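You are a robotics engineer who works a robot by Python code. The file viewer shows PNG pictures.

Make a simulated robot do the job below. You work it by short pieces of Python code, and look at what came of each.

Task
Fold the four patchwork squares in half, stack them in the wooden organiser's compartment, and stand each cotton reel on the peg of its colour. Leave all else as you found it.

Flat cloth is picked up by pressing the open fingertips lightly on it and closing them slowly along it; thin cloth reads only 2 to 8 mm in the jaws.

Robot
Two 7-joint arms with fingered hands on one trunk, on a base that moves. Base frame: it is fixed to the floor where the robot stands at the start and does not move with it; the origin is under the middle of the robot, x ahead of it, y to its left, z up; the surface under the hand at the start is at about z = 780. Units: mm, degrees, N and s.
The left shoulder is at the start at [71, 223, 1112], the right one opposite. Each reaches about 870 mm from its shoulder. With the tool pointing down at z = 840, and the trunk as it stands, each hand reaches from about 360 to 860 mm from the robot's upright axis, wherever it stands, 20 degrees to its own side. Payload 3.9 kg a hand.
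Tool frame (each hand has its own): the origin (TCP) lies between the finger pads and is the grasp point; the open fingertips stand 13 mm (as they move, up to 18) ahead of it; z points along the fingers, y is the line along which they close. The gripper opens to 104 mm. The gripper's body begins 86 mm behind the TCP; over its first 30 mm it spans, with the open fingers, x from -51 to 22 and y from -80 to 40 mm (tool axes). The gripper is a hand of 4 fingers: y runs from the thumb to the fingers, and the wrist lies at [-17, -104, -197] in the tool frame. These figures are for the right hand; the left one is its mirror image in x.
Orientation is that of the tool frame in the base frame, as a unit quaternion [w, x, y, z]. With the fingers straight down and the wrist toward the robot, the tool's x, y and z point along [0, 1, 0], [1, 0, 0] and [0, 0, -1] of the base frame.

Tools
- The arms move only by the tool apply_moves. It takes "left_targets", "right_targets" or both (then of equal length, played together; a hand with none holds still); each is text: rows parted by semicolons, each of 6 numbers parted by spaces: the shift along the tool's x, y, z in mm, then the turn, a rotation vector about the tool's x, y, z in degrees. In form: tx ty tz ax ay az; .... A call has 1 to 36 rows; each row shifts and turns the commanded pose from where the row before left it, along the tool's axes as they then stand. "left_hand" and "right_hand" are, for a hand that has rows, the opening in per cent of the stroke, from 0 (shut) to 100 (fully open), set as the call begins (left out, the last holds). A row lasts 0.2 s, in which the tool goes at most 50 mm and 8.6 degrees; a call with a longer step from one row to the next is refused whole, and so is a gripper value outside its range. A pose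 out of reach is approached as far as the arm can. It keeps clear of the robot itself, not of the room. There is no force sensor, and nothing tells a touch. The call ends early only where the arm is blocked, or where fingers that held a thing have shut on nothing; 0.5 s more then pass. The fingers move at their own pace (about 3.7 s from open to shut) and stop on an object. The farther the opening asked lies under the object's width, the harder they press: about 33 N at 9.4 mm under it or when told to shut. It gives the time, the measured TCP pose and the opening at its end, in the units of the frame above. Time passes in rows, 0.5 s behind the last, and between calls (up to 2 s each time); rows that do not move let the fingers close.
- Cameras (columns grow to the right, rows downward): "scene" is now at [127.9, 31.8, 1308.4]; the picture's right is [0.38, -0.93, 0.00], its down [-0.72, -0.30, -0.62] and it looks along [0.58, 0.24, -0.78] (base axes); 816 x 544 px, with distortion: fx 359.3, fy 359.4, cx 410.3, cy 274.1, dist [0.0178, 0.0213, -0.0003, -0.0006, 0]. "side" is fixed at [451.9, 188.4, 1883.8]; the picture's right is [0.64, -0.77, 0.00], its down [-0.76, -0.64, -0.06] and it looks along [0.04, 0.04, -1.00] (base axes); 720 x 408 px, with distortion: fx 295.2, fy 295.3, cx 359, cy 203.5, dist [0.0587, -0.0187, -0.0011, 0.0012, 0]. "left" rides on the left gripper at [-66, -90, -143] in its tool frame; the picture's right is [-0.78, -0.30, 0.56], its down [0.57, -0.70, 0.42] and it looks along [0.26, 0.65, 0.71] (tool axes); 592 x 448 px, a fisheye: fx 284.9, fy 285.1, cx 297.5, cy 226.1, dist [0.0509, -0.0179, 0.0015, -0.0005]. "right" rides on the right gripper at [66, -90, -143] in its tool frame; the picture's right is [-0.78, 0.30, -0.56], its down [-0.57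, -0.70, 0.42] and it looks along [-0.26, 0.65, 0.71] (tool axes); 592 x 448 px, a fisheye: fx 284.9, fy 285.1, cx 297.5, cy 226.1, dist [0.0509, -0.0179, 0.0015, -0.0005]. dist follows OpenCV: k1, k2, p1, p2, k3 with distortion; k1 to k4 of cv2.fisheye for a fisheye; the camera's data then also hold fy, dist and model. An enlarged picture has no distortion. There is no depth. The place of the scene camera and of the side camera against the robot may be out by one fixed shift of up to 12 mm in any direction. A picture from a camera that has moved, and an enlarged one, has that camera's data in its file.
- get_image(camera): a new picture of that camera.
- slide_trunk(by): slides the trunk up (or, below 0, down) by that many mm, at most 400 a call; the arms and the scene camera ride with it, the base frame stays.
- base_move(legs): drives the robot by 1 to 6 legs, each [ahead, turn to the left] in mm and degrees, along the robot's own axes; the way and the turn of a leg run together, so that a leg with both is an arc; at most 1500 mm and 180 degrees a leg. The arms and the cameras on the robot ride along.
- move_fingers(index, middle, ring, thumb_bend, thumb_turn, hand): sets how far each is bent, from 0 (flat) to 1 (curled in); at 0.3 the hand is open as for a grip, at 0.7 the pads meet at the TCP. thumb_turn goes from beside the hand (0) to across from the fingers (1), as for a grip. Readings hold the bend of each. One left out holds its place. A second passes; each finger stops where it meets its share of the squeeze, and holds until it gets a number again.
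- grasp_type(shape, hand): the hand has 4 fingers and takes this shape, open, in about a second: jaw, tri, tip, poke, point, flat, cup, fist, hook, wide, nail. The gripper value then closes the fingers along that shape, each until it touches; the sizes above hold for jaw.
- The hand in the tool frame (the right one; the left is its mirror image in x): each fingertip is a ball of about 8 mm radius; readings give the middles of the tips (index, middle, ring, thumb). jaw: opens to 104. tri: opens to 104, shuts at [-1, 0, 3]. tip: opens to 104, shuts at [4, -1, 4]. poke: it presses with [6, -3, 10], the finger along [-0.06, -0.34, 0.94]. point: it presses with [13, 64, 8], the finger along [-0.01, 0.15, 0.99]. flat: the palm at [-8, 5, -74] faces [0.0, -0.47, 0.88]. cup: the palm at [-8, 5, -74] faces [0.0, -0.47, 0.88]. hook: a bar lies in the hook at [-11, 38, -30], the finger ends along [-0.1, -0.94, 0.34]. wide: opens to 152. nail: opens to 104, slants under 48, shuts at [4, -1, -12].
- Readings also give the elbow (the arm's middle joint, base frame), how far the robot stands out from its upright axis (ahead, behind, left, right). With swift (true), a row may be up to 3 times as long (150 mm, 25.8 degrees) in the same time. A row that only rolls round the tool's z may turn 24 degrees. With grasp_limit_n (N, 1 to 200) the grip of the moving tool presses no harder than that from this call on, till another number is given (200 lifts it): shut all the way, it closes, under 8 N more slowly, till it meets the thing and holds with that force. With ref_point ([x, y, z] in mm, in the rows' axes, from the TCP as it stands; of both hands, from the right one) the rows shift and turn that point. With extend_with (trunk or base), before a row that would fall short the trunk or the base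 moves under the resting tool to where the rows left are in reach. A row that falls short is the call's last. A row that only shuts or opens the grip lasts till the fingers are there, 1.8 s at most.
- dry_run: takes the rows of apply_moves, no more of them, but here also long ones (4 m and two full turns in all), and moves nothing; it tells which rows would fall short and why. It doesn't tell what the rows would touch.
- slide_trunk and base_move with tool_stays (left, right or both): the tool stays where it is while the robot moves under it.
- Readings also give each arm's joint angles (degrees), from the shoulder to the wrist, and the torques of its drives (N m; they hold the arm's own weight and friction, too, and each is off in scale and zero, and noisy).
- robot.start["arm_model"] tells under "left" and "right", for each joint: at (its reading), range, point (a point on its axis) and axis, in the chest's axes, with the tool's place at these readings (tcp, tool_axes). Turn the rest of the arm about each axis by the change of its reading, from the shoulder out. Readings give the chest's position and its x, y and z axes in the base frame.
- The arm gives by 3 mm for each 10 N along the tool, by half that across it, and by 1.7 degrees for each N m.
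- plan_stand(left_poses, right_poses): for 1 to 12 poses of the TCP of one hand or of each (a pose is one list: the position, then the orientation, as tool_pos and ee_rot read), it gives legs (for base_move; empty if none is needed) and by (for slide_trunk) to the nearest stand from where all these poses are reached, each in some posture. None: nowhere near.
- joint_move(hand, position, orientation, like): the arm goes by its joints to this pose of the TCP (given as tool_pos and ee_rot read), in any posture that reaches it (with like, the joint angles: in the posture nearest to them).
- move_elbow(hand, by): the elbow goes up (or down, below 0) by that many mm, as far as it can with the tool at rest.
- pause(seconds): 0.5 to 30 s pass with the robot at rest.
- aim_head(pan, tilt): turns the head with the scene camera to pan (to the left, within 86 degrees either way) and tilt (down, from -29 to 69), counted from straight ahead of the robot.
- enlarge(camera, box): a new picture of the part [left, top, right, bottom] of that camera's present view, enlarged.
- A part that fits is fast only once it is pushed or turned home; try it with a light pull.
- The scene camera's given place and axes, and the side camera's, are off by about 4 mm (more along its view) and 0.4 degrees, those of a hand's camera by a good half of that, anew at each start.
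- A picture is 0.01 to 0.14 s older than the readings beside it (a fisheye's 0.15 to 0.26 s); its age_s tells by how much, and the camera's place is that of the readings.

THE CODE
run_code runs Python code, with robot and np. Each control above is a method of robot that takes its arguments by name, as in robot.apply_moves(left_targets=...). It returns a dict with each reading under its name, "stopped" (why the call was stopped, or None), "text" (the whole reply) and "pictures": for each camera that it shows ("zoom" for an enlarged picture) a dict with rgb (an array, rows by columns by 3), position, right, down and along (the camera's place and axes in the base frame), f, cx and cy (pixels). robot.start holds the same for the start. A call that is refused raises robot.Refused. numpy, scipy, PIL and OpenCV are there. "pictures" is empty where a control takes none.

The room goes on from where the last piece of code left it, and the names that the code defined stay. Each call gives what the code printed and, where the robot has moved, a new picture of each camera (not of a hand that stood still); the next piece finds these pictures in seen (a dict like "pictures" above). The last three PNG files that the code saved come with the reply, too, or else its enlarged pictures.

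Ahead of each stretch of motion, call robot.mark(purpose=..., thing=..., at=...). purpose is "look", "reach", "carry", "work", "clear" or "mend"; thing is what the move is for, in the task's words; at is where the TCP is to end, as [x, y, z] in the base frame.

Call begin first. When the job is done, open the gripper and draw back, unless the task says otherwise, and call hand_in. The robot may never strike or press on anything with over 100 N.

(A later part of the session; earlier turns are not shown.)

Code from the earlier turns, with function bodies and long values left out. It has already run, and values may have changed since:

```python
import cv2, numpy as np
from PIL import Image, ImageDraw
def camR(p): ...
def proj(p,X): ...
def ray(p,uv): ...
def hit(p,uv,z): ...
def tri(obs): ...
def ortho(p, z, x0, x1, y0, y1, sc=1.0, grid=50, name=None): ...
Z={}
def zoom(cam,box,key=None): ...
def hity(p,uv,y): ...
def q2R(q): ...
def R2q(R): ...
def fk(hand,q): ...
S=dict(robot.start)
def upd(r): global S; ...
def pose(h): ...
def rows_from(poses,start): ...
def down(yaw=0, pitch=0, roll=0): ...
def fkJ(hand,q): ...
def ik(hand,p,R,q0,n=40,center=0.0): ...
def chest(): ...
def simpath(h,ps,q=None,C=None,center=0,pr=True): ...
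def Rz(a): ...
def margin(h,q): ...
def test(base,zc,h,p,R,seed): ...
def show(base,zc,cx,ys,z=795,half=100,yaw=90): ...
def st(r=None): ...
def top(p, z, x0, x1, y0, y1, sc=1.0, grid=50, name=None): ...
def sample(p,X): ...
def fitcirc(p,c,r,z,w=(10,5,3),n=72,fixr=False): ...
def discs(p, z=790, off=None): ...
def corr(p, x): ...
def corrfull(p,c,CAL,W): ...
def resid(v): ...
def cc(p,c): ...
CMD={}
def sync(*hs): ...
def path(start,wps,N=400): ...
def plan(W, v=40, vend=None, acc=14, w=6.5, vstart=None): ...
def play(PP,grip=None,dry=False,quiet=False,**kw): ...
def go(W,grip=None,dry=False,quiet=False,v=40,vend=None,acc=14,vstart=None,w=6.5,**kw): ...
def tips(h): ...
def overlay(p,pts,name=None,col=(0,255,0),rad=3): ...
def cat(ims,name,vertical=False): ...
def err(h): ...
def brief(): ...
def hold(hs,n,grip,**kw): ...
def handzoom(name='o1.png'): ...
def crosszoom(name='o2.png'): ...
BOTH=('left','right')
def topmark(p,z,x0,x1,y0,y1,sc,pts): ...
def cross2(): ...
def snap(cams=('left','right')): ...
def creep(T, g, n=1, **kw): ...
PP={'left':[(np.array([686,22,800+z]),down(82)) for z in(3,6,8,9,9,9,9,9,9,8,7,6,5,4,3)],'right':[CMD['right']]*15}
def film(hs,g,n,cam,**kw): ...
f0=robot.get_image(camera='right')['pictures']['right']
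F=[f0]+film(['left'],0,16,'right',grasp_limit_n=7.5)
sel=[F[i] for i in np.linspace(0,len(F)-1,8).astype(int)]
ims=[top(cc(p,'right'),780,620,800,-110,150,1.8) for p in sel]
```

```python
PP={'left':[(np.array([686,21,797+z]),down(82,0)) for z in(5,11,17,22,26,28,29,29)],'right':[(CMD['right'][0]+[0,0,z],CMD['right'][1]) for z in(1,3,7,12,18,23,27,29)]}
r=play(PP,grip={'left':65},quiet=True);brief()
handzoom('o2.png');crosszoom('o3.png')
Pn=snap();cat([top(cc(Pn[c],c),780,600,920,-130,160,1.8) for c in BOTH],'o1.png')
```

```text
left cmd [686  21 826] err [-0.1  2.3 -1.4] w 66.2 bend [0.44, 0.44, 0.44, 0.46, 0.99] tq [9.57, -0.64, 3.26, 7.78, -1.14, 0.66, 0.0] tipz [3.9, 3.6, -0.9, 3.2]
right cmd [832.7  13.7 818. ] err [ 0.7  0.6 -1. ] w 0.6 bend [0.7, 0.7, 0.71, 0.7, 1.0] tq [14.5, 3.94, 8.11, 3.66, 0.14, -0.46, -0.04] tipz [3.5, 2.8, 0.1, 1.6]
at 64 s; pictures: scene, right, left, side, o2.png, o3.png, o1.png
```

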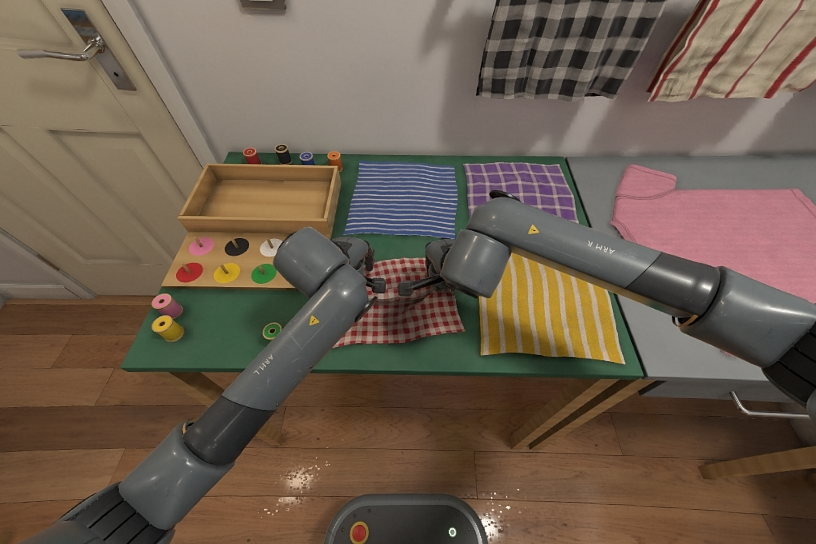

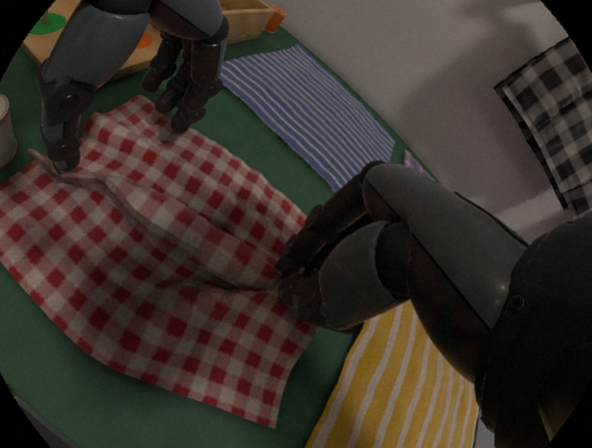

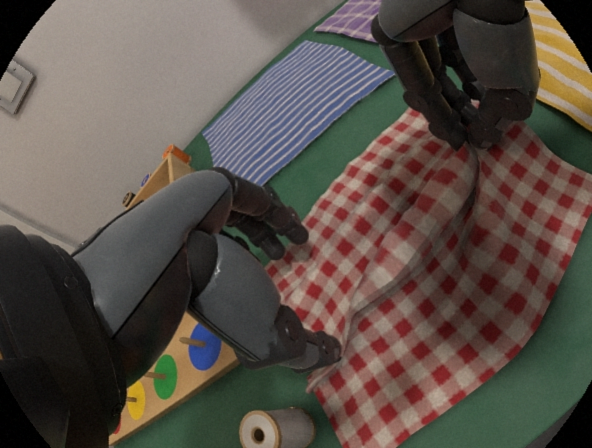

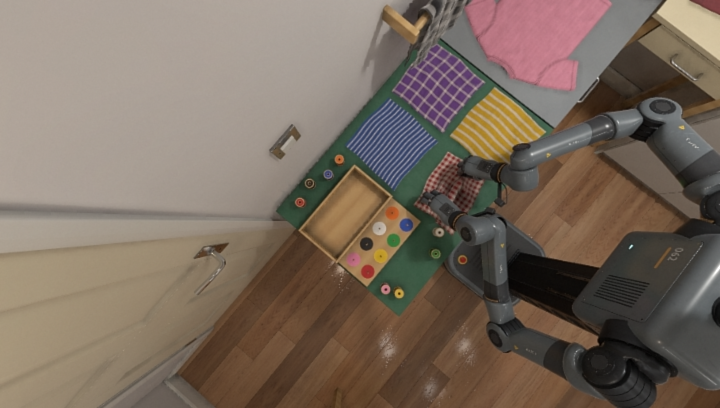

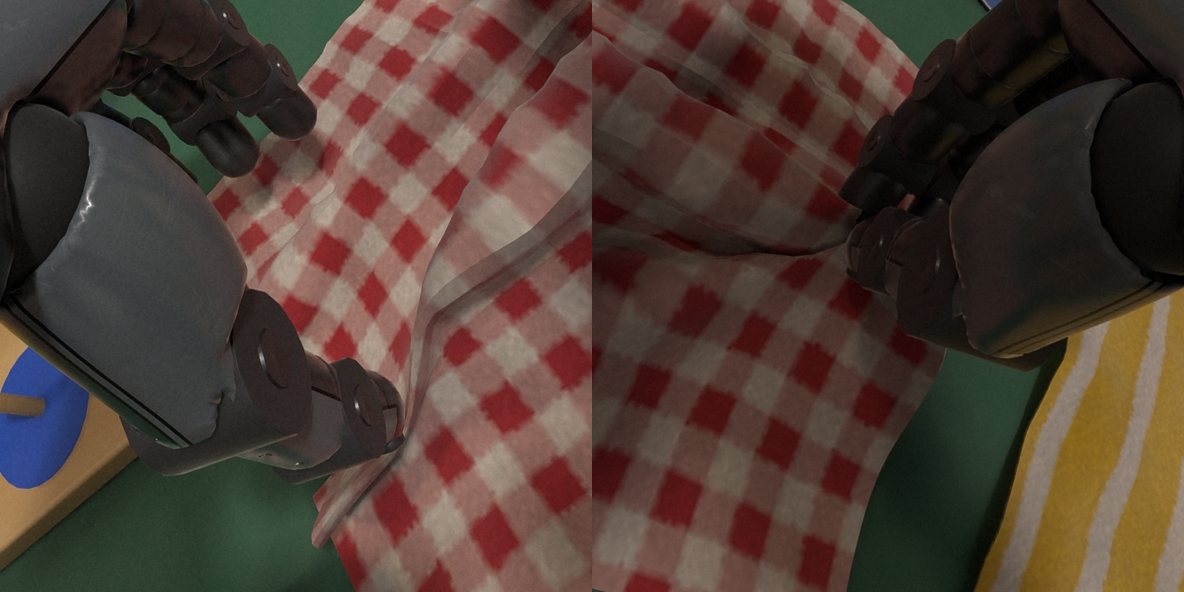

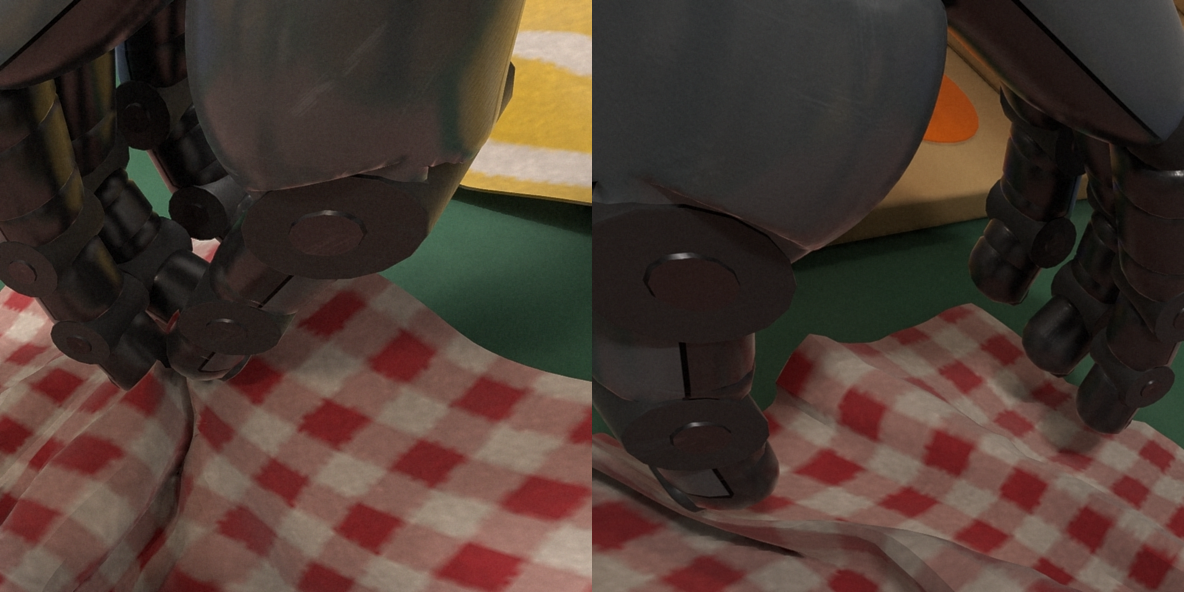

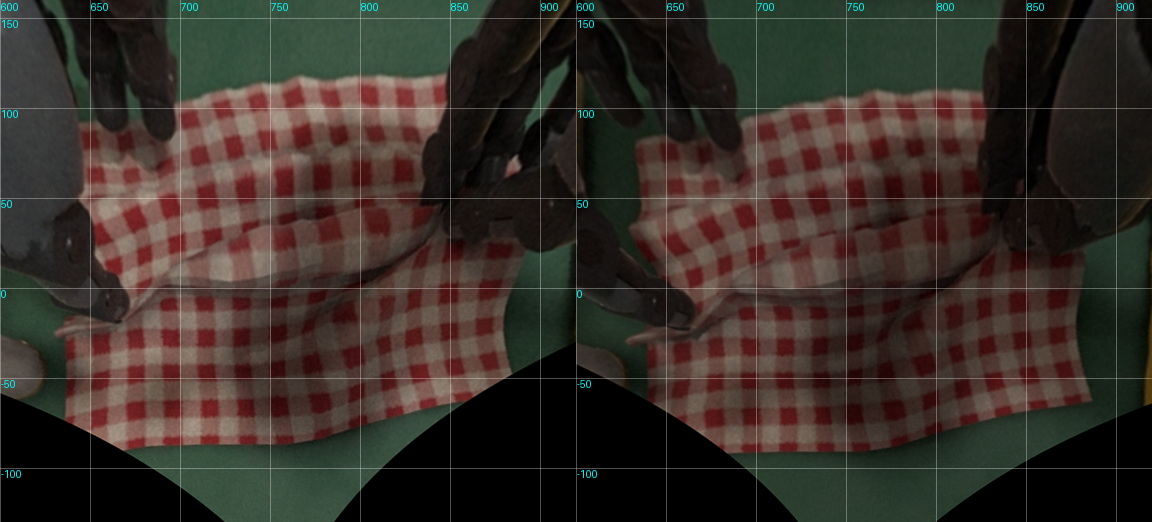

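```python
W={'left':[([686,36,842],down(82,0)),([686,25,862],down(82,0)),([688,5,862],down(82,1.5))],'right':[([834,14,826],down(98)),([835,14,834],down(98)),([836,14,838],down(98))]}
r=go(W,v=12,quiet=True);brief()
handzoom('o2.png');crosszoom('o3.png')
Pn=snap();cat([top(cc(Pn[c],c),780,600,920,-130,160,1.8) for c in BOTH],'o1.png')
```

```text
left cmd [688.   5. 862.] err [-0.3  2.1 -1.2] w 66.2 bend [0.44, 0.44, 0.44, 0.46, 0.99] tq [10.05, -0.43, 3.51, 7.42, -1.05, 0.57, -0.07] tipz [3.9, 3.6, -0.9, 3.2]
right cmd [836.  14. 838.] err [ 0.3  0.6 -1.5] w 0.6 bend [0.7, 0.7, 0.71, 0.7, 1.0] tq [13.36, 4.57, 7.67, 3.96, 0.0, -0.46, 0.15] tipz [3.5, 2.8, 0.1, 1.6]
at 66 s; pictures: scene, right, left, side, o2.png, o3.png, o1.png
```

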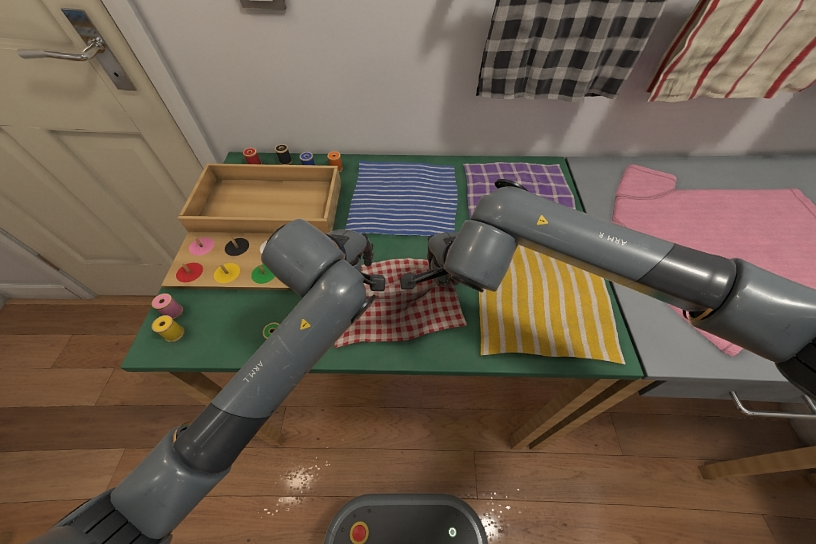

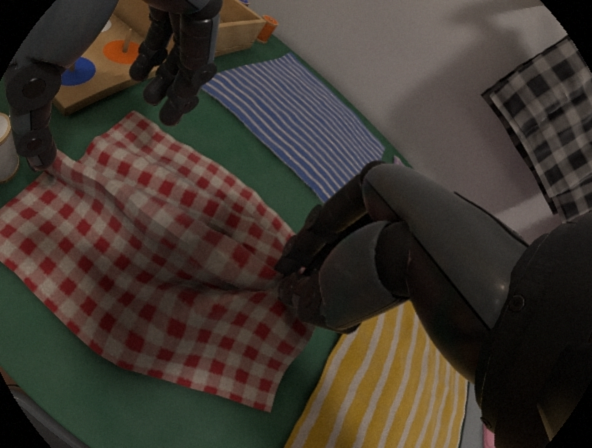

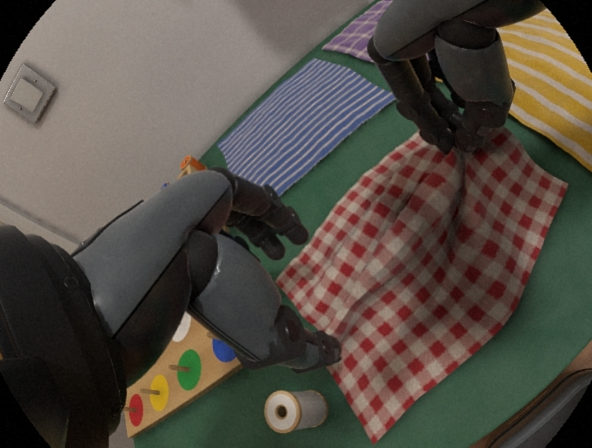

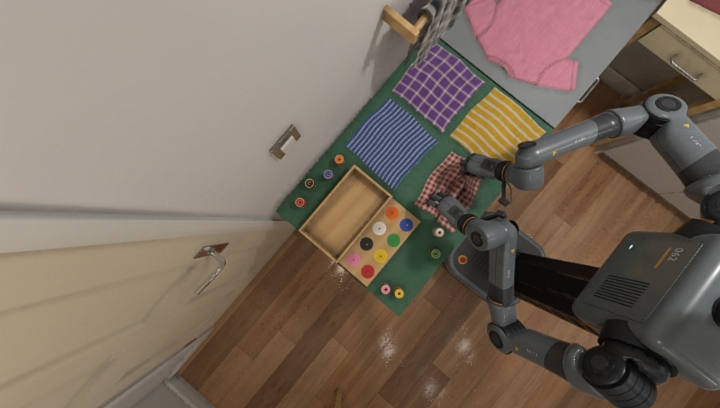

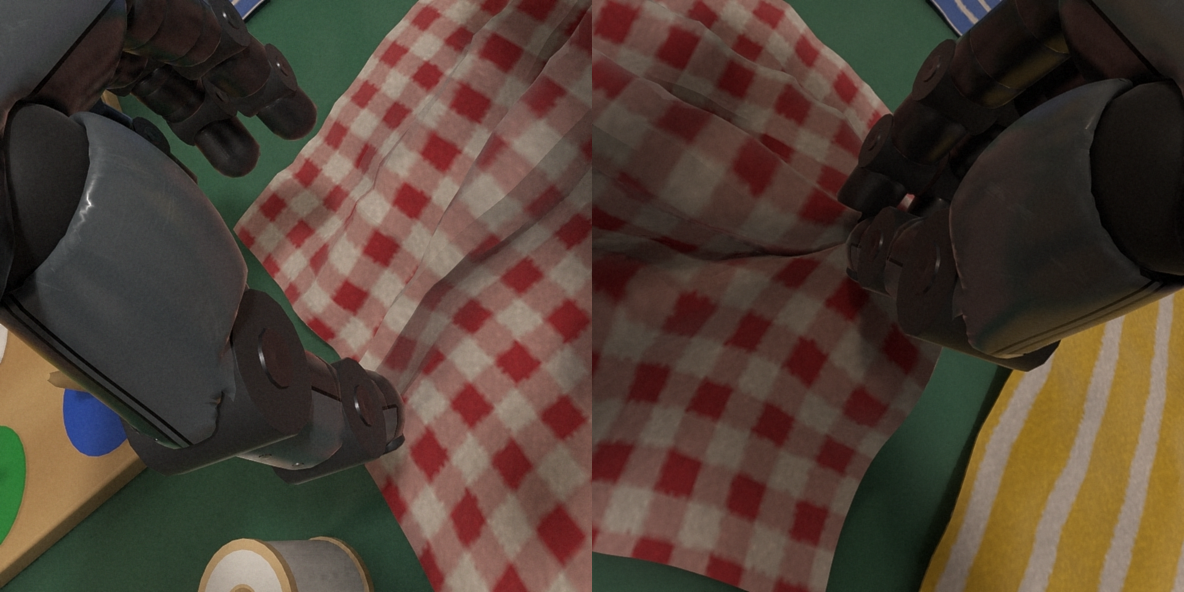

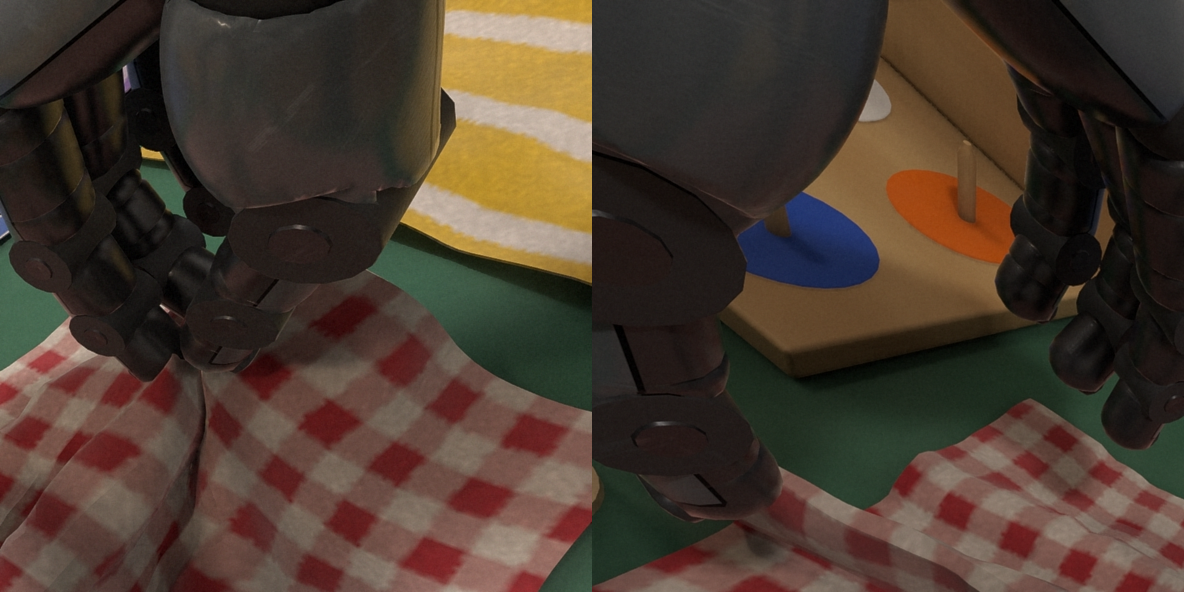

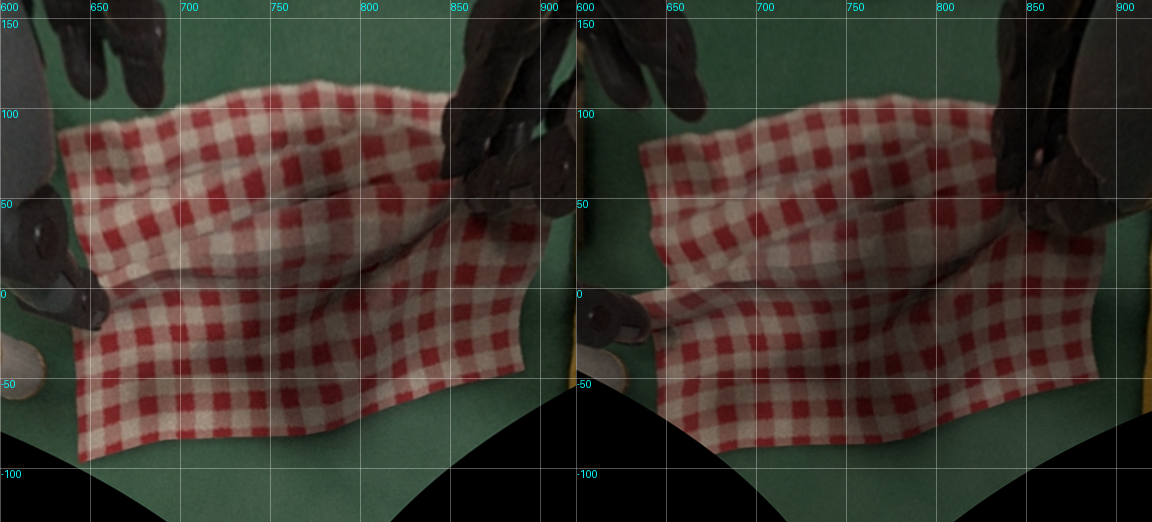

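```python
W={'left':[([693,0,825],down(82,1.5)),([693,0,800],down(82,1.5))]}
r=go(W,grip=48,v=15,vend=3,acc=6,quiet=True);brief()
i0=crosszoom('o1.png')
r=hold(['left'],3,0);brief()
handzoom('o2.png');crosszoom('o3.png')
```

```text
left cmd [693.   0. 800.] err [ 0.3  2.6 -0.6] w 50.2 bend [0.51, 0.51, 0.51, 0.5, 1.0] tq [8.39, -0.94, 2.56, 7.68, -0.86, 0.37, -0.07] tipz [4.3, 4.0, -0.4, 3.5]
right cmd [836.  14. 838.] err [ 0.4  0.5 -1.5] w 0.6 bend [0.7, 0.7, 0.71, 0.7, 1.0] tq [14.04, 4.08, 8.07, 4.0, 0.19, -0.39, 0.11] tipz [3.5, 2.8, 0.1, 1.6]
left cmd [693.   0. 800.] err [-0.3  3.6  1.8] w 0.0 bend [0.7, 0.71, 0.72, 0.7, 1.0] tq [5.16, 0.26, 1.5, 6.1, -0.38, -0.24, -0.07] tipz [4.5, 4.6, 0.7, 3.8]
right cmd [836.  14. 838.] err [ 0.4  0.4 -1.6] w 0.6 bend [0.7, 0.7, 0.71, 0.7, 1.0] tq [13.81, 4.13, 7.93, 3.68, 0.02, -0.42, 0.08] tipz [3.5, 2.8, 0.1, 1.6]
at 71 s; pictures: scene, left, side, o1.png, o2.png, o3.png
```

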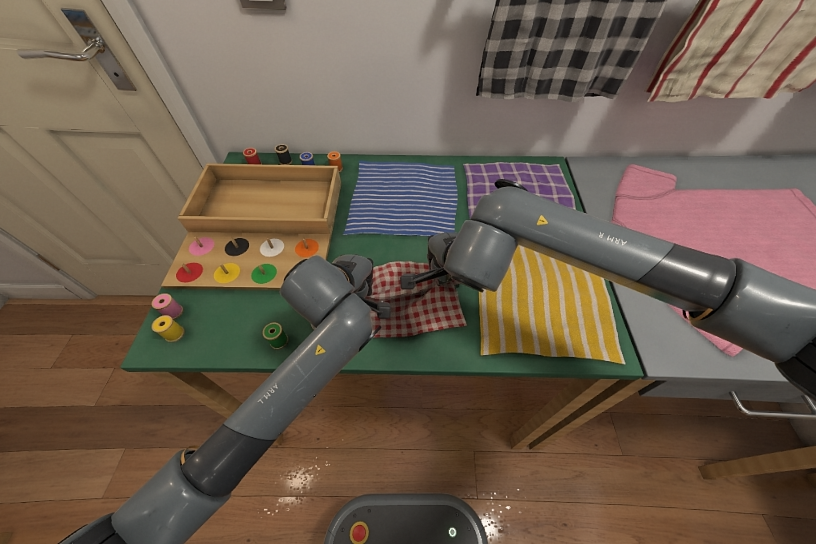

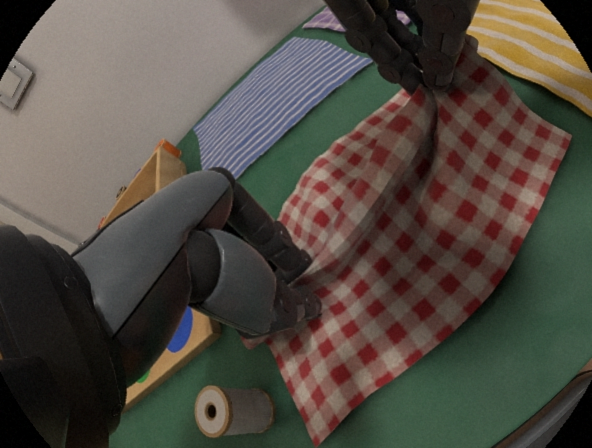

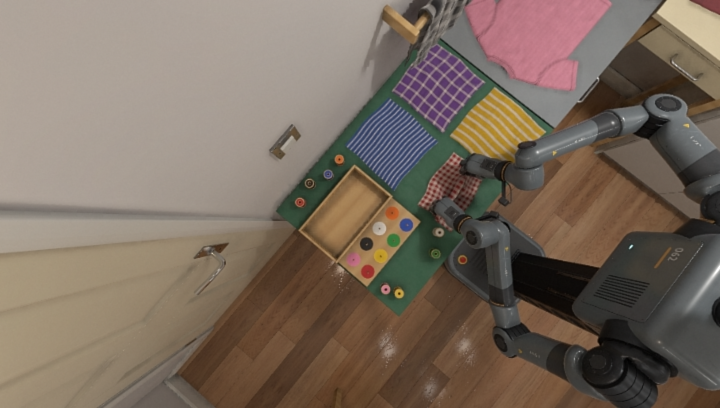

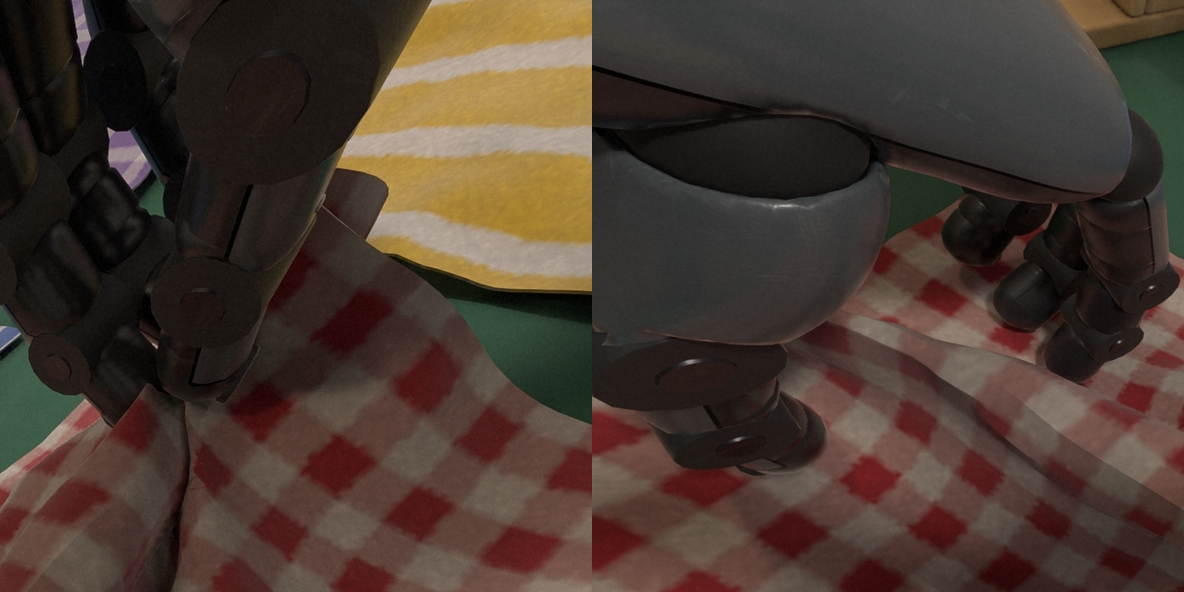

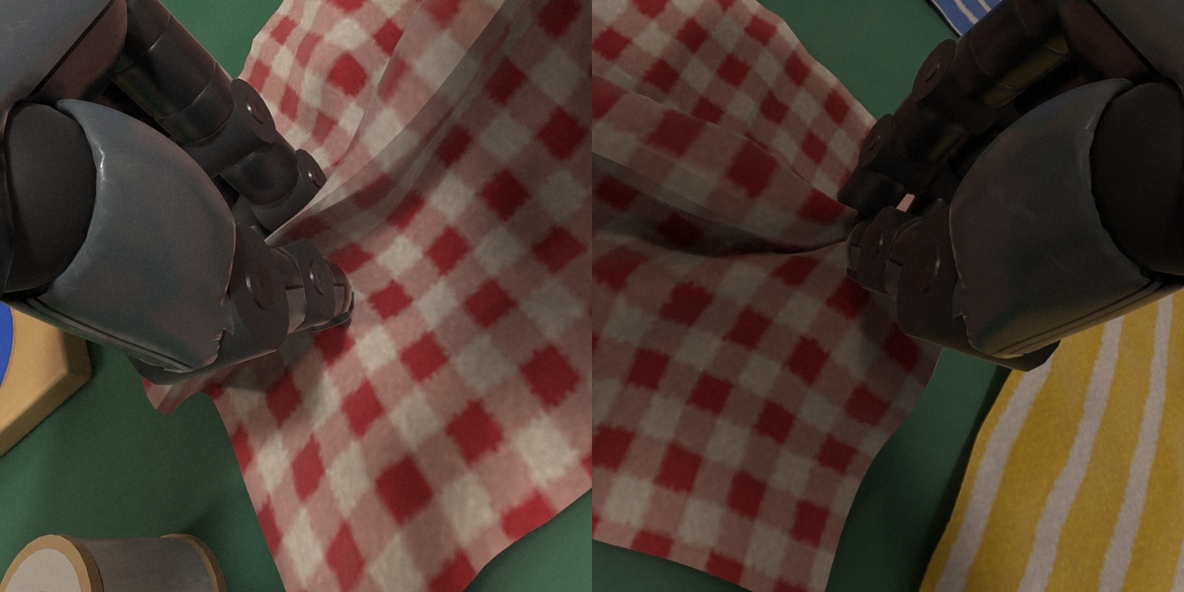

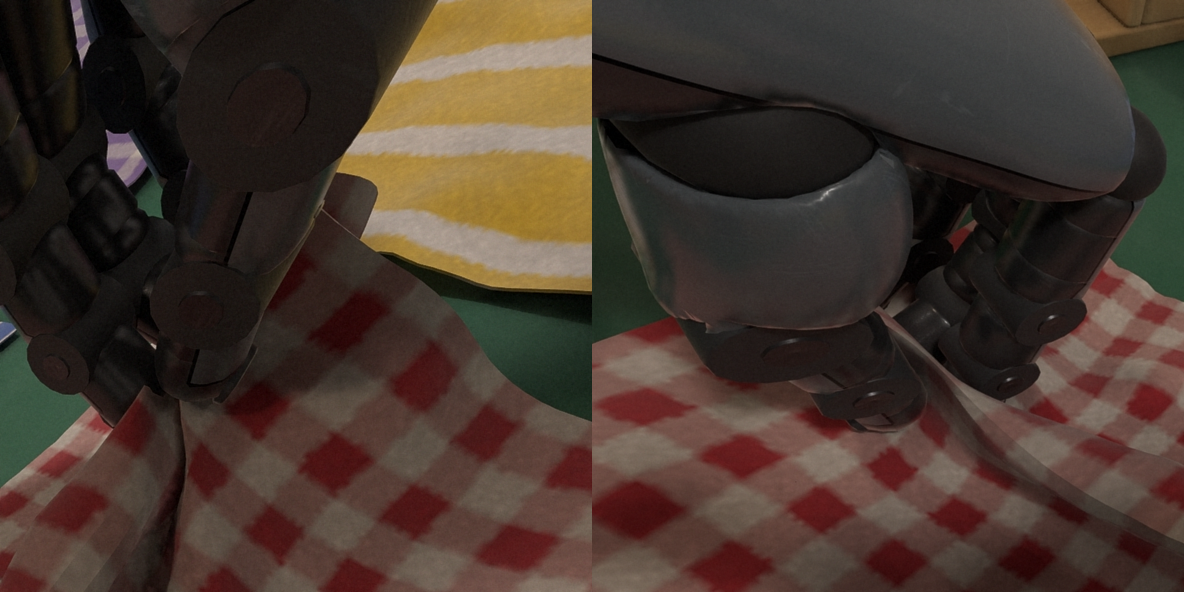

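```python
robot.mark(purpose='work',thing='red patchwork square, lift by the middle line so that it folds in half',at=[838,20,915])
W={'left':[([688,12,855],down(82,0)),([686,22,925],down(82,0))],'right':[([837,14,852],down(98)),([838,18,915],down(98))]}
r=go(W,v=16,acc=5,vstart=4,quiet=True);brief()
a=zoom('scene',[320,230,480,360]);Image.fromarray(a['rgb']).save('o1.png')
a=zoom('side',[400,140,510,240]);Image.fromarray(a['rgb']).save('o2.png')
```

```text
left cmd [686.  22. 925.] err [ 1.   1.7 -0.7] w 0.0 bend [0.7, 0.71, 0.72, 0.71, 1.0] tq [11.05, 0.88, 5.15, 6.64, -1.82, -0.01, -0.22] tipz [3.8, 5.0, 0.7, 3.3]
right cmd [838.  18. 915.] err [-1.1 -0.1 -1.4] w 0.3 bend [0.69, 0.7, 0.71, 0.7, 1.0] tq [13.59, 7.18, 7.32, 1.27, -0.31, 0.5, -0.21] tipz [4.0, 2.8, 0.1, 0.5]
at 75 s; pictures: scene, right, left, side, o1.png, o2.png
```

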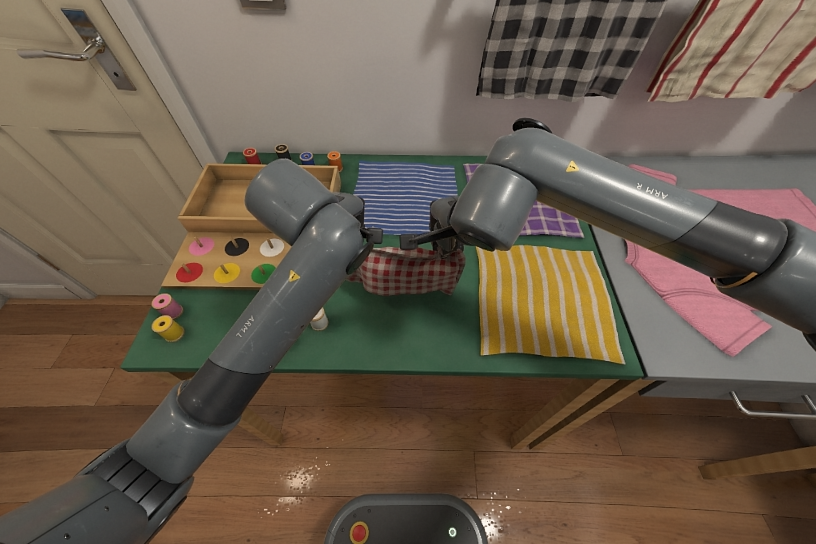

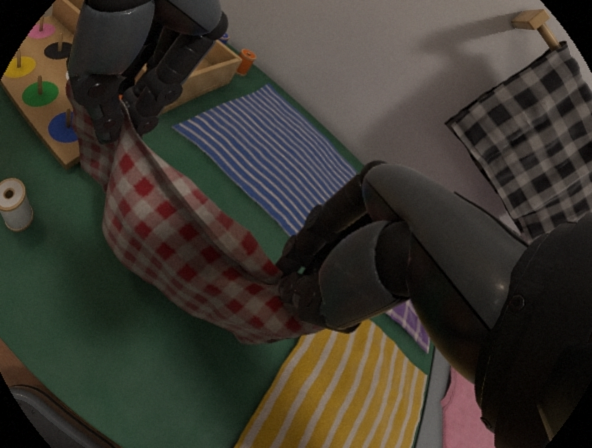

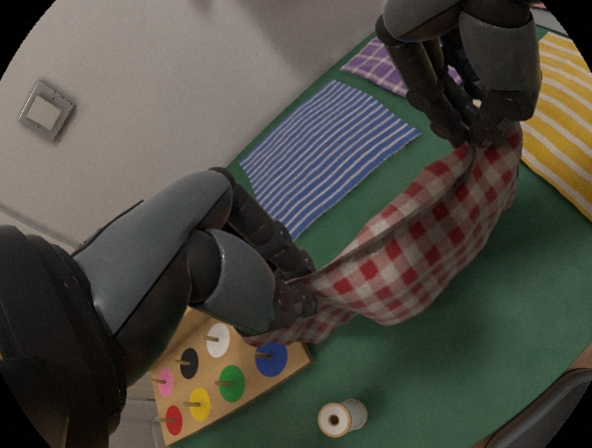

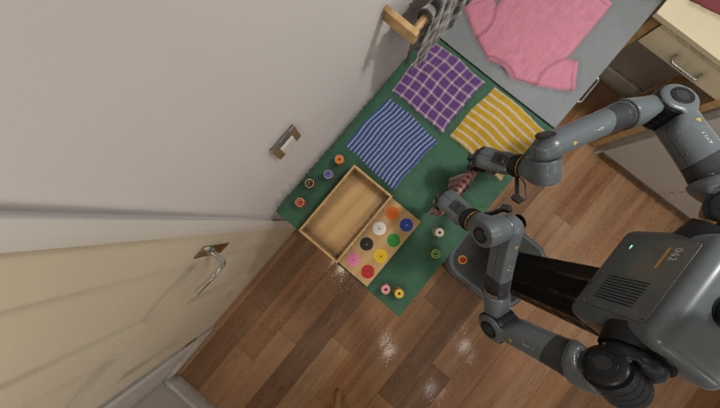

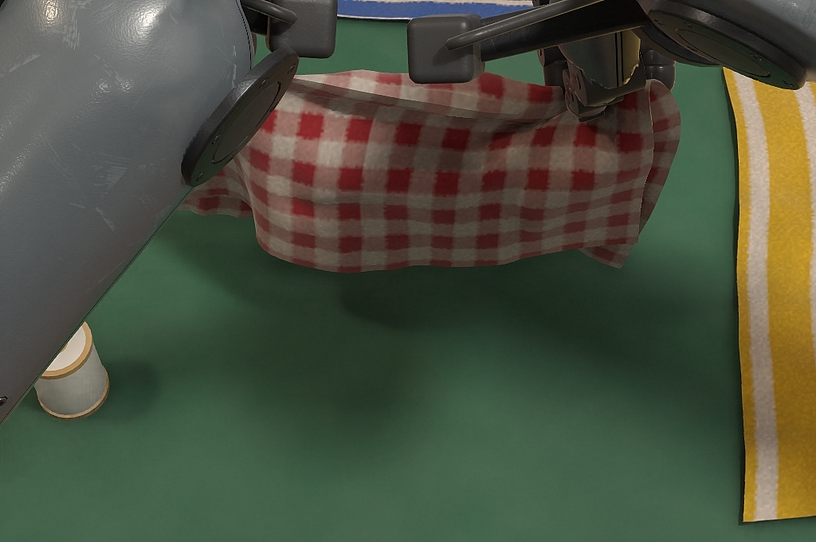

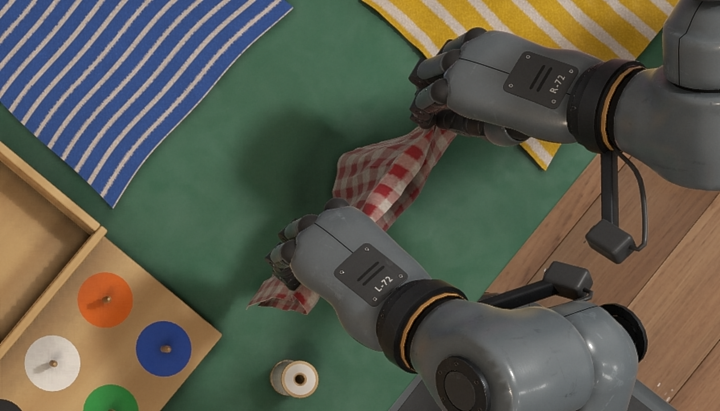

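```python
o=cc(Z['s3_org'],'scene')
print('top outer',[hit(o,uv,831.5) for uv in[(149,264),(645,276),(682,88),(244,83)]])
print('top inner',[hit(o,uv,831.5) for uv in[(163,258),(635,264),(668,94),(252,90)]])
print('floor',[hit(o,uv,788) for uv in[(275,135),(657,141)]])
top(cc(Z['d3_org'],'side'),831.5,270,630,140,460,2.5,grid=20,name='o1.png')
qL=np.array(S['left_joint angles']);qRr=np.array(S['right_joint angles'])
def chk(base,zc,items):
    for h,p,R in items:
        q,e,el=test(base,zc,h,p,R,qL if h=='left' else qRr)
        print('  ',h[0],p,'e %.1f m %.0f'%(e,margin(h,q)),q,'elb',el)
for base in[(730,-320,112),(700,-330,110),(660,-340,108)]:
    for zc in(1202,1120):
        print(base,zc)
        chk(base,zc,[('left',[375,150,945],down(82)),('right',[525,150,935],down(98)),('left',[375,295,815],down(82)),('right',[525,290,805],down(98)),('left',[375,350,850],down(82,20)),('right',[525,345,840],down(98,20))])
```

```text
top outer [array([293.3, 166. , 831.5]), array([604.1, 161.1, 831.5]), array([603.3, 342. , 831.5]), array([293.3, 341.9, 831.5])]
top inner [array([300.1, 171.3, 831.5]), array([596.3, 171.2, 831.5]), array([594.4, 335.3, 831.5]), array([301.5, 334.3, 831.5])]
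floor [array([297.4, 338.3, 788. ]), array([578.6, 336.7, 788. ])]
(730, -320, 112) 1202
   l [375, 150, 945] e 0.0 m 27 [ 20.5  25.4 -15.8 116.6  32.9 -87.5   5.5] elb [ 346.2 -254.3  965.8]
   r [525, 150, 935] e 0.0 m 14 [  56.8   32.3  -53.1  106.1 -150.3  100.9 -100.3] elb [ 893.7  108.2 1091.6]
   l [375, 295, 815] e 0.0 m 40 [ 39.2  17.  -28.5  68.7  33.3 -58.5  -0.2] elb [ 374.1 -155.3 1004. ]
   r [525, 290, 805] e 0.0 m 8 [  52.7   27.7  -54.6   73.  -155.6   71.4 -112.3] elb [ 882.2   93.6 1064.6]
   l [375, 350, 850] e 0.0 m 41 [ 38.5  18.4 -29.6  68.2  35.2 -36.6  -0.8] elb [ 368.4 -160.6 1003.1]
   r [525, 345, 840] e 0.0 m 0 [  66.3   33.1  -75.9   76.1 -163.7   66.3  -89.3] elb [ 876.3  120.4 1125.7]
(730, -320, 112) 1120
   l [375, 150, 945] e 0.0 m 15 [  29.4   23.3  -10.4  118.7   35.9 -100.     7.1] elb [ 344.2 -209.3  904.2]
   r [525, 150, 935] e 0.0 m 7 [  64.6   33.4  -47.7  107.  -142.4  107.8 -102.1] elb [ 882.5  122.7 1050. ]
   l [375, 295, 815] e 0.0 m 41 [ 41.8  18.2 -23.9  77.5  33.3 -70.    1.6] elb [ 365.7 -147.3  934.2]
   r [525, 290, 805] e 0.0 m 14 [  57.6   32.2  -51.6   80.6 -149.8   80.  -114.1] elb [ 891.8  109.9 1013.6]
   l [375, 350, 850] e 0.0 m 42 [ 40.4  19.  -23.9  77.4  33.5 -48.6   0.8] elb [ 362.6 -154.1  930.2]
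   r [525, 345, 840] e 0.0 m 0 [  62.2   36.6  -59.8   85.2 -164.    74.4 -102.6] elb [ 901.2  119.9 1039. ]
(700, -330, 110) 1202
   l [375, 150, 945] e 0.0 m 26 [ 20.   24.2 -17.6 118.   29.6 -88.2   8.7] elb [ 325.6 -251.1  961.7]
   r [525, 150, 935] e 0.0 m 15 [  55.7   35.6  -52.5  108.6 -149.    99.  -102.1] elb [ 896.2   92.3 1093.5]
   l [375, 295, 815] e 0.0 m 39 [ 38.2  16.3 -29.   70.2  30.3 -58.9   3.7] elb [ 353.8 -156.1  999.3]
   r [525, 290, 805] e 0.0 m 10 [  52.1   29.7  -54.6   74.3 -154.4   69.7 -114.5] elb [ 877.2   78.7 1065.4]
   l [375, 350, 850] e 0.0 m 40 [ 37.3  17.4 -29.8  69.5  29.7 -36.9   4.2] elb [ 349.2 -161.5  997.4]
   r [525, 345, 840] e 0.0 m 0 [  65.6   35.1  -75.6   77.5 -163.8   63.9  -90.7] elb [ 872.6  105.5 1126.3]
(700, -330, 110) 1120
   l [375, 150, 945] e 0.0 m 14 [  29.1   21.9  -12.2  120.2   32.8 -100.9   10.1] elb [ 325.4 -204.7  900.4]
   r [525, 150, 935] e 0.0 m 9 [  63.4   36.7  -47.1  109.5 -140.9  106.  -103.9] elb [ 885.7  107.3 1050.8]
   l [375, 295, 815] e 0.0 m 40 [ 40.9  17.4 -24.5  79.   30.7 -70.6   4.9] elb [ 346.  -146.8  929.8]
   r [525, 290, 805] e 0.0 m 16 [  56.9   34.2  -51.5   81.8 -148.5   78.2 -116.3] elb [ 887.5   94.1 1014.3]
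   l [375, 350, 850] e 0.0 m 41 [ 39.4  18.1 -24.6  78.7  29.3 -49.    4.9] elb [ 342.9 -153.8  925.4]
   r [525, 345, 840] e 0.0 m 0 [  60.2   38.2  -57.9   86.5 -164.    72.1 -105.2] elb [ 897.8  101.4 1034.4]
(660, -340, 108) 1202
   l [375, 150, 945] e 0.0 m 25 [ 20.   22.2 -20.8 119.2  25.1 -89.2  12.9] elb [ 299.  -245.1  957.2]
   r [525, 150, 935] e 0.0 m 17 [  53.7   40.7  -51.5  112.3 -147.1   96.4 -104.3] elb [ 898.4   72.4 1097.1]
   l [375, 295, 815] e 0.0 m 38 [ 37.5  14.8 -30.2  71.6  26.5 -59.5   8.5] elb [ 327.8 -155.3  994.7]
   r [525, 290, 805] e 0.0 m 11 [  50.7   33.2  -54.3   76.7 -152.6   67.6 -117.1] elb [ 870.4   61.7 1066.7]
   l [375, 350, 850] e 0.0 m 39 [ 36.4  15.5 -30.7  70.5  22.9 -37.4  10.5] elb [ 324.7 -160.9  991.6]
   r [525, 345, 840] e 0.0 m 0 [  64.3   38.8  -75.    80.1 -163.9   61.1  -92.3] elb [ 867.3   88.5 1127.4]
(660, -340, 108) 1120
   l [375, 150, 945] e 0.0 m 13 [  29.3   19.7  -15.4  121.5   28.7 -102.    13.9] elb [ 301.2 -197.5  896.4]
   r [525, 150, 935] e 0.0 m 11 [  61.3   41.8  -45.7  113.1 -138.6  103.5 -106.2] elb [ 888.9   87.8 1052.9]
   l [375, 295, 815] e 0.0 m 39 [ 40.4  15.8 -25.8  80.2  27.3 -71.2   9.2] elb [ 320.5 -144.6  925.4]
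   r [525, 290, 805] e 0.0 m 17 [  55.4   37.8  -51.    84.1 -146.6   76.1 -118.8] elb [ 881.5   75.7 1015.7]
   l [375, 350, 850] e 0.0 m 40 [ 38.8  16.5 -26.   79.8  23.9 -49.5  10.2] elb [ 317.5 -151.9  920.5]
   r [525, 345, 840] e 0.0 m 0 [  56.7   40.8  -54.5   88.9 -164.    69.5 -109. ] elb [ 892.3   78.3 1026.3]
at 75 s; pictures: o1.png
```

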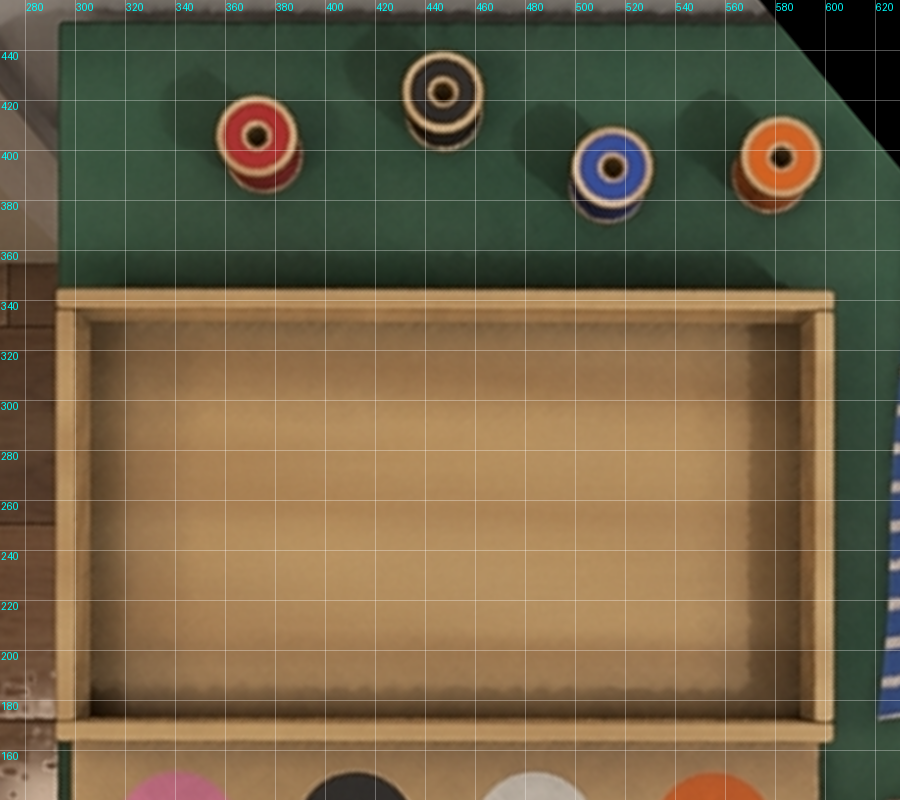

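```python
def heading():
    a=np.array(S['chest axes'])[0];return np.degrees(np.arctan2(a[1],a[0]))
LOFF=np.array([6,0,10.]) # left told minus right told, robot frame (ahead,left,up)
def two(c,yaw=90,d=73,pitch=0,toe=8):
    c=np.array(c,float);ex=Rz(yaw)@np.array([0,-1,0.])
    return {'left':(c-d*ex+Rz(heading())@LOFF,down(yaw-toe,pitch)),'right':(c+d*ex,down(yaw+toe,pitch))}
def twos(lst): return {h:[w[h] for w in lst] for h in BOTH}
def drive(legs,**kw):
    c0,R0=chest();rel={h:(R0.T@(CMD[h][0]-c0),R0.T@CMD[h][1]) for h in BOTH}
    r=robot.base_move(legs=legs,**kw);upd(r);sync();st();return r
robot.mark(purpose='carry',thing='folded red square, into the compartment',at=[523,292,812])
r=go(twos([two([762,-25,952])]),v=20,acc=6,quiet=True);brief()
r=drive([[185,21]])
```

```text
left cmd [688.9 -19.  962. ] err [-0.3  1.6 -1.6] w 0.0 bend [0.7, 0.71, 0.72, 0.71, 1.0] tq [10.66, -0.42, 3.65, 6.14, -1.1, 0.37, -0.04] tipz [3.8, 5.0, 0.7, 3.2]
right cmd [835. -25. 952.] err [ 0.4  0.3 -1.5] w 0.3 bend [0.69, 0.7, 0.71, 0.7, 1.0] tq [13.24, 5.47, 7.84, 1.21, 0.0, -0.08, -0.06] tipz [4.0, 2.8, 0.1, 0.5]
t 78.2 stopped None base [746.0, -325.3, 112.2] chest [743.3, -324.8, 1202.4]
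  left [483.7, 101.4, 960.1] z [-0.0, -0.0, -1.0] yaw 102.6 w 0.0 elb [417.9, -264.2, 938.0] q [16.1, 15.5, -31.8, 128.7, 3.8, -100.7, 32.3]
  right [623.2, 145.2, 949.9] z [0.0, 0.0, -1.0] yaw 118.5 w 0.3 elb [1030.0, 90.0, 1125.0] q [49.3, 56.6, -47.7, 122.9, -136.4, 82.8, -118.3]
at 79 s; pictures: scene, right, left, side
```

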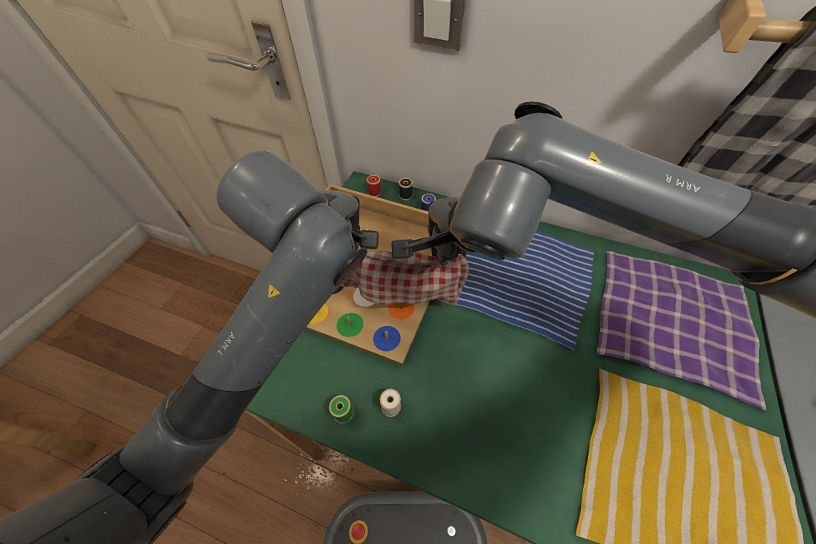

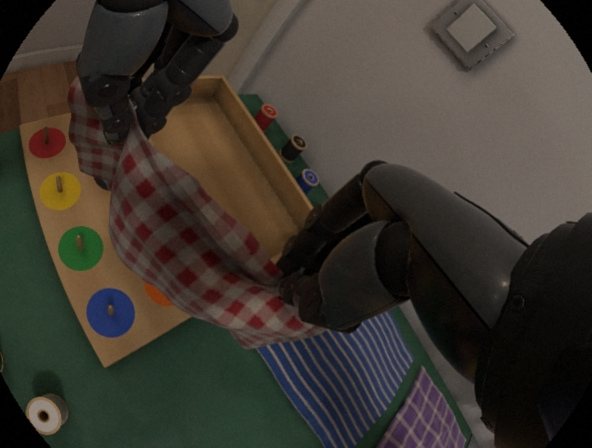

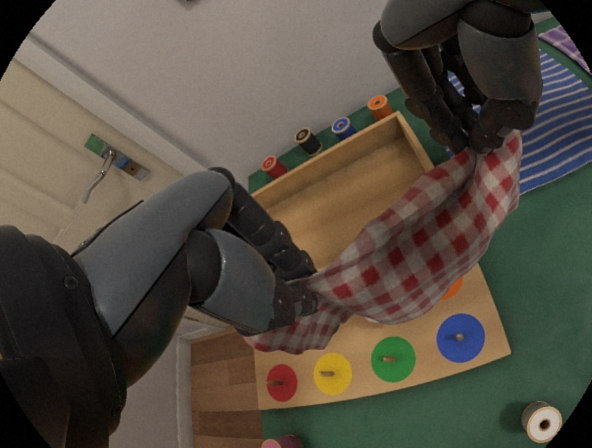

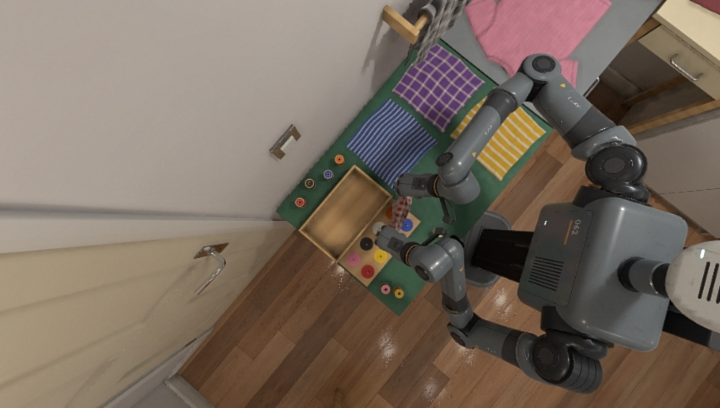

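```python
for h in BOTH: CMD[h]=(CMD[h][0]+[0,0,1.5],CMD[h][1])
def drive(legs,**kw):
    c0,R0=chest();e={h:R0.T@err(h) for h in BOTH}
    r=robot.base_move(legs=legs,**kw);upd(r);sync();c1,R1=chest()
    for h in BOTH: CMD[h]=(CMD[h][0]-R1@e[h],CMD[h][1])
    st();return r
W=twos([two([468,125,950],yaw=94),two([450,165,928]),two([450,212,895]),two([450,250,858])])
PP=plan(W,v=22,acc=5,w=4);play(PP,dry=True)
for h in BOTH: simpath(h,PP[h][::4]+PP[h][-1:])
```

```text
rows 15 every row is in reach
left fingertips at the last pose, as now bent (base frame): [[383.0, 256.0, 863.0], [365.0, 259.0, 862.0], [347.0, 260.0, 866.0], [373.0, 247.0, 864.0]]
right fingertips at the last pose, as now bent (base frame): [[515.0, 257.0, 854.0], [533.0, 258.0, 855.0], [553.0, 255.0, 858.0], [524.0, 246.0, 858.0]]
[473.6 101.6 961.6] q [  16.    16.3  -29.8  129.     6.  -100.    30.1] e 0.0 elb [ 412.2 -265.2  938.7] wr [ 477.9   -3.4 1158.6]
[403.6 118.3 960.6] q [ 17.2  22.1 -16.4 124.2  24.5 -93.4  12.7] e 0.0 elb [ 378.5 -269.2  952.3] wr [ 385.3   14.2 1157.3]
[374.7 180.2 932.2] q [ 25.   22.7 -15.5 107.1  32.1 -84.3   1.9] e 0.0 elb [ 366.2 -233.3  971.6] wr [ 343.5   79.  1128.9]
[374.7 241.7 882.8] q [ 32.   19.2 -19.6  88.7  30.8 -73.5  -0.7] e 0.0 elb [ 377.8 -194.9  984.8] wr [ 343.5  140.6 1079.5]
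[374.7 255.6 868. ] q [ 33.8  18.1 -20.5  83.6  30.7 -70.4  -1.6] e 0.0 elb [ 381.7 -185.4  988.6] wr [ 343.5  154.4 1064.7]
[614.2 141.9 951.4] q [  50.5   54.1  -48.4  122.1 -137.6   85.2 -116.4] e 0.0 elb [1017.    95.5 1121.6] wr [ 676.2   56.4 1148. ]
[551.1 130.2 950.5] q [  57.3   37.3  -52.9  112.2 -145.9   98.4 -103.9] e 0.0 elb [ 928.2  108.5 1104.2] wr [ 594.5   33.7 1147. ]
[523.  174.3 921.9] q [  58.6   31.1  -54.4   98.6 -150.2   95.6 -102.1] e 0.0 elb [ 897.   105.1 1096.6] wr [ 554.2   73.2 1118.3]
[523.  236.2 872.8] q [  56.9   30.3  -55.2   86.  -152.1   83.7 -107.3] e 0.0 elb [ 897.2  100.8 1087.1] wr [ 554.2  135.  1069.3]
[523. 250. 858.] q [  56.5   29.5  -55.5   82.3 -152.7   80.6 -108.5] e 0.0 elb [ 894.5   99.  1083.7] wr [ 554.2  148.9 1054.5]
at 80 s; pictures: scene, side
```

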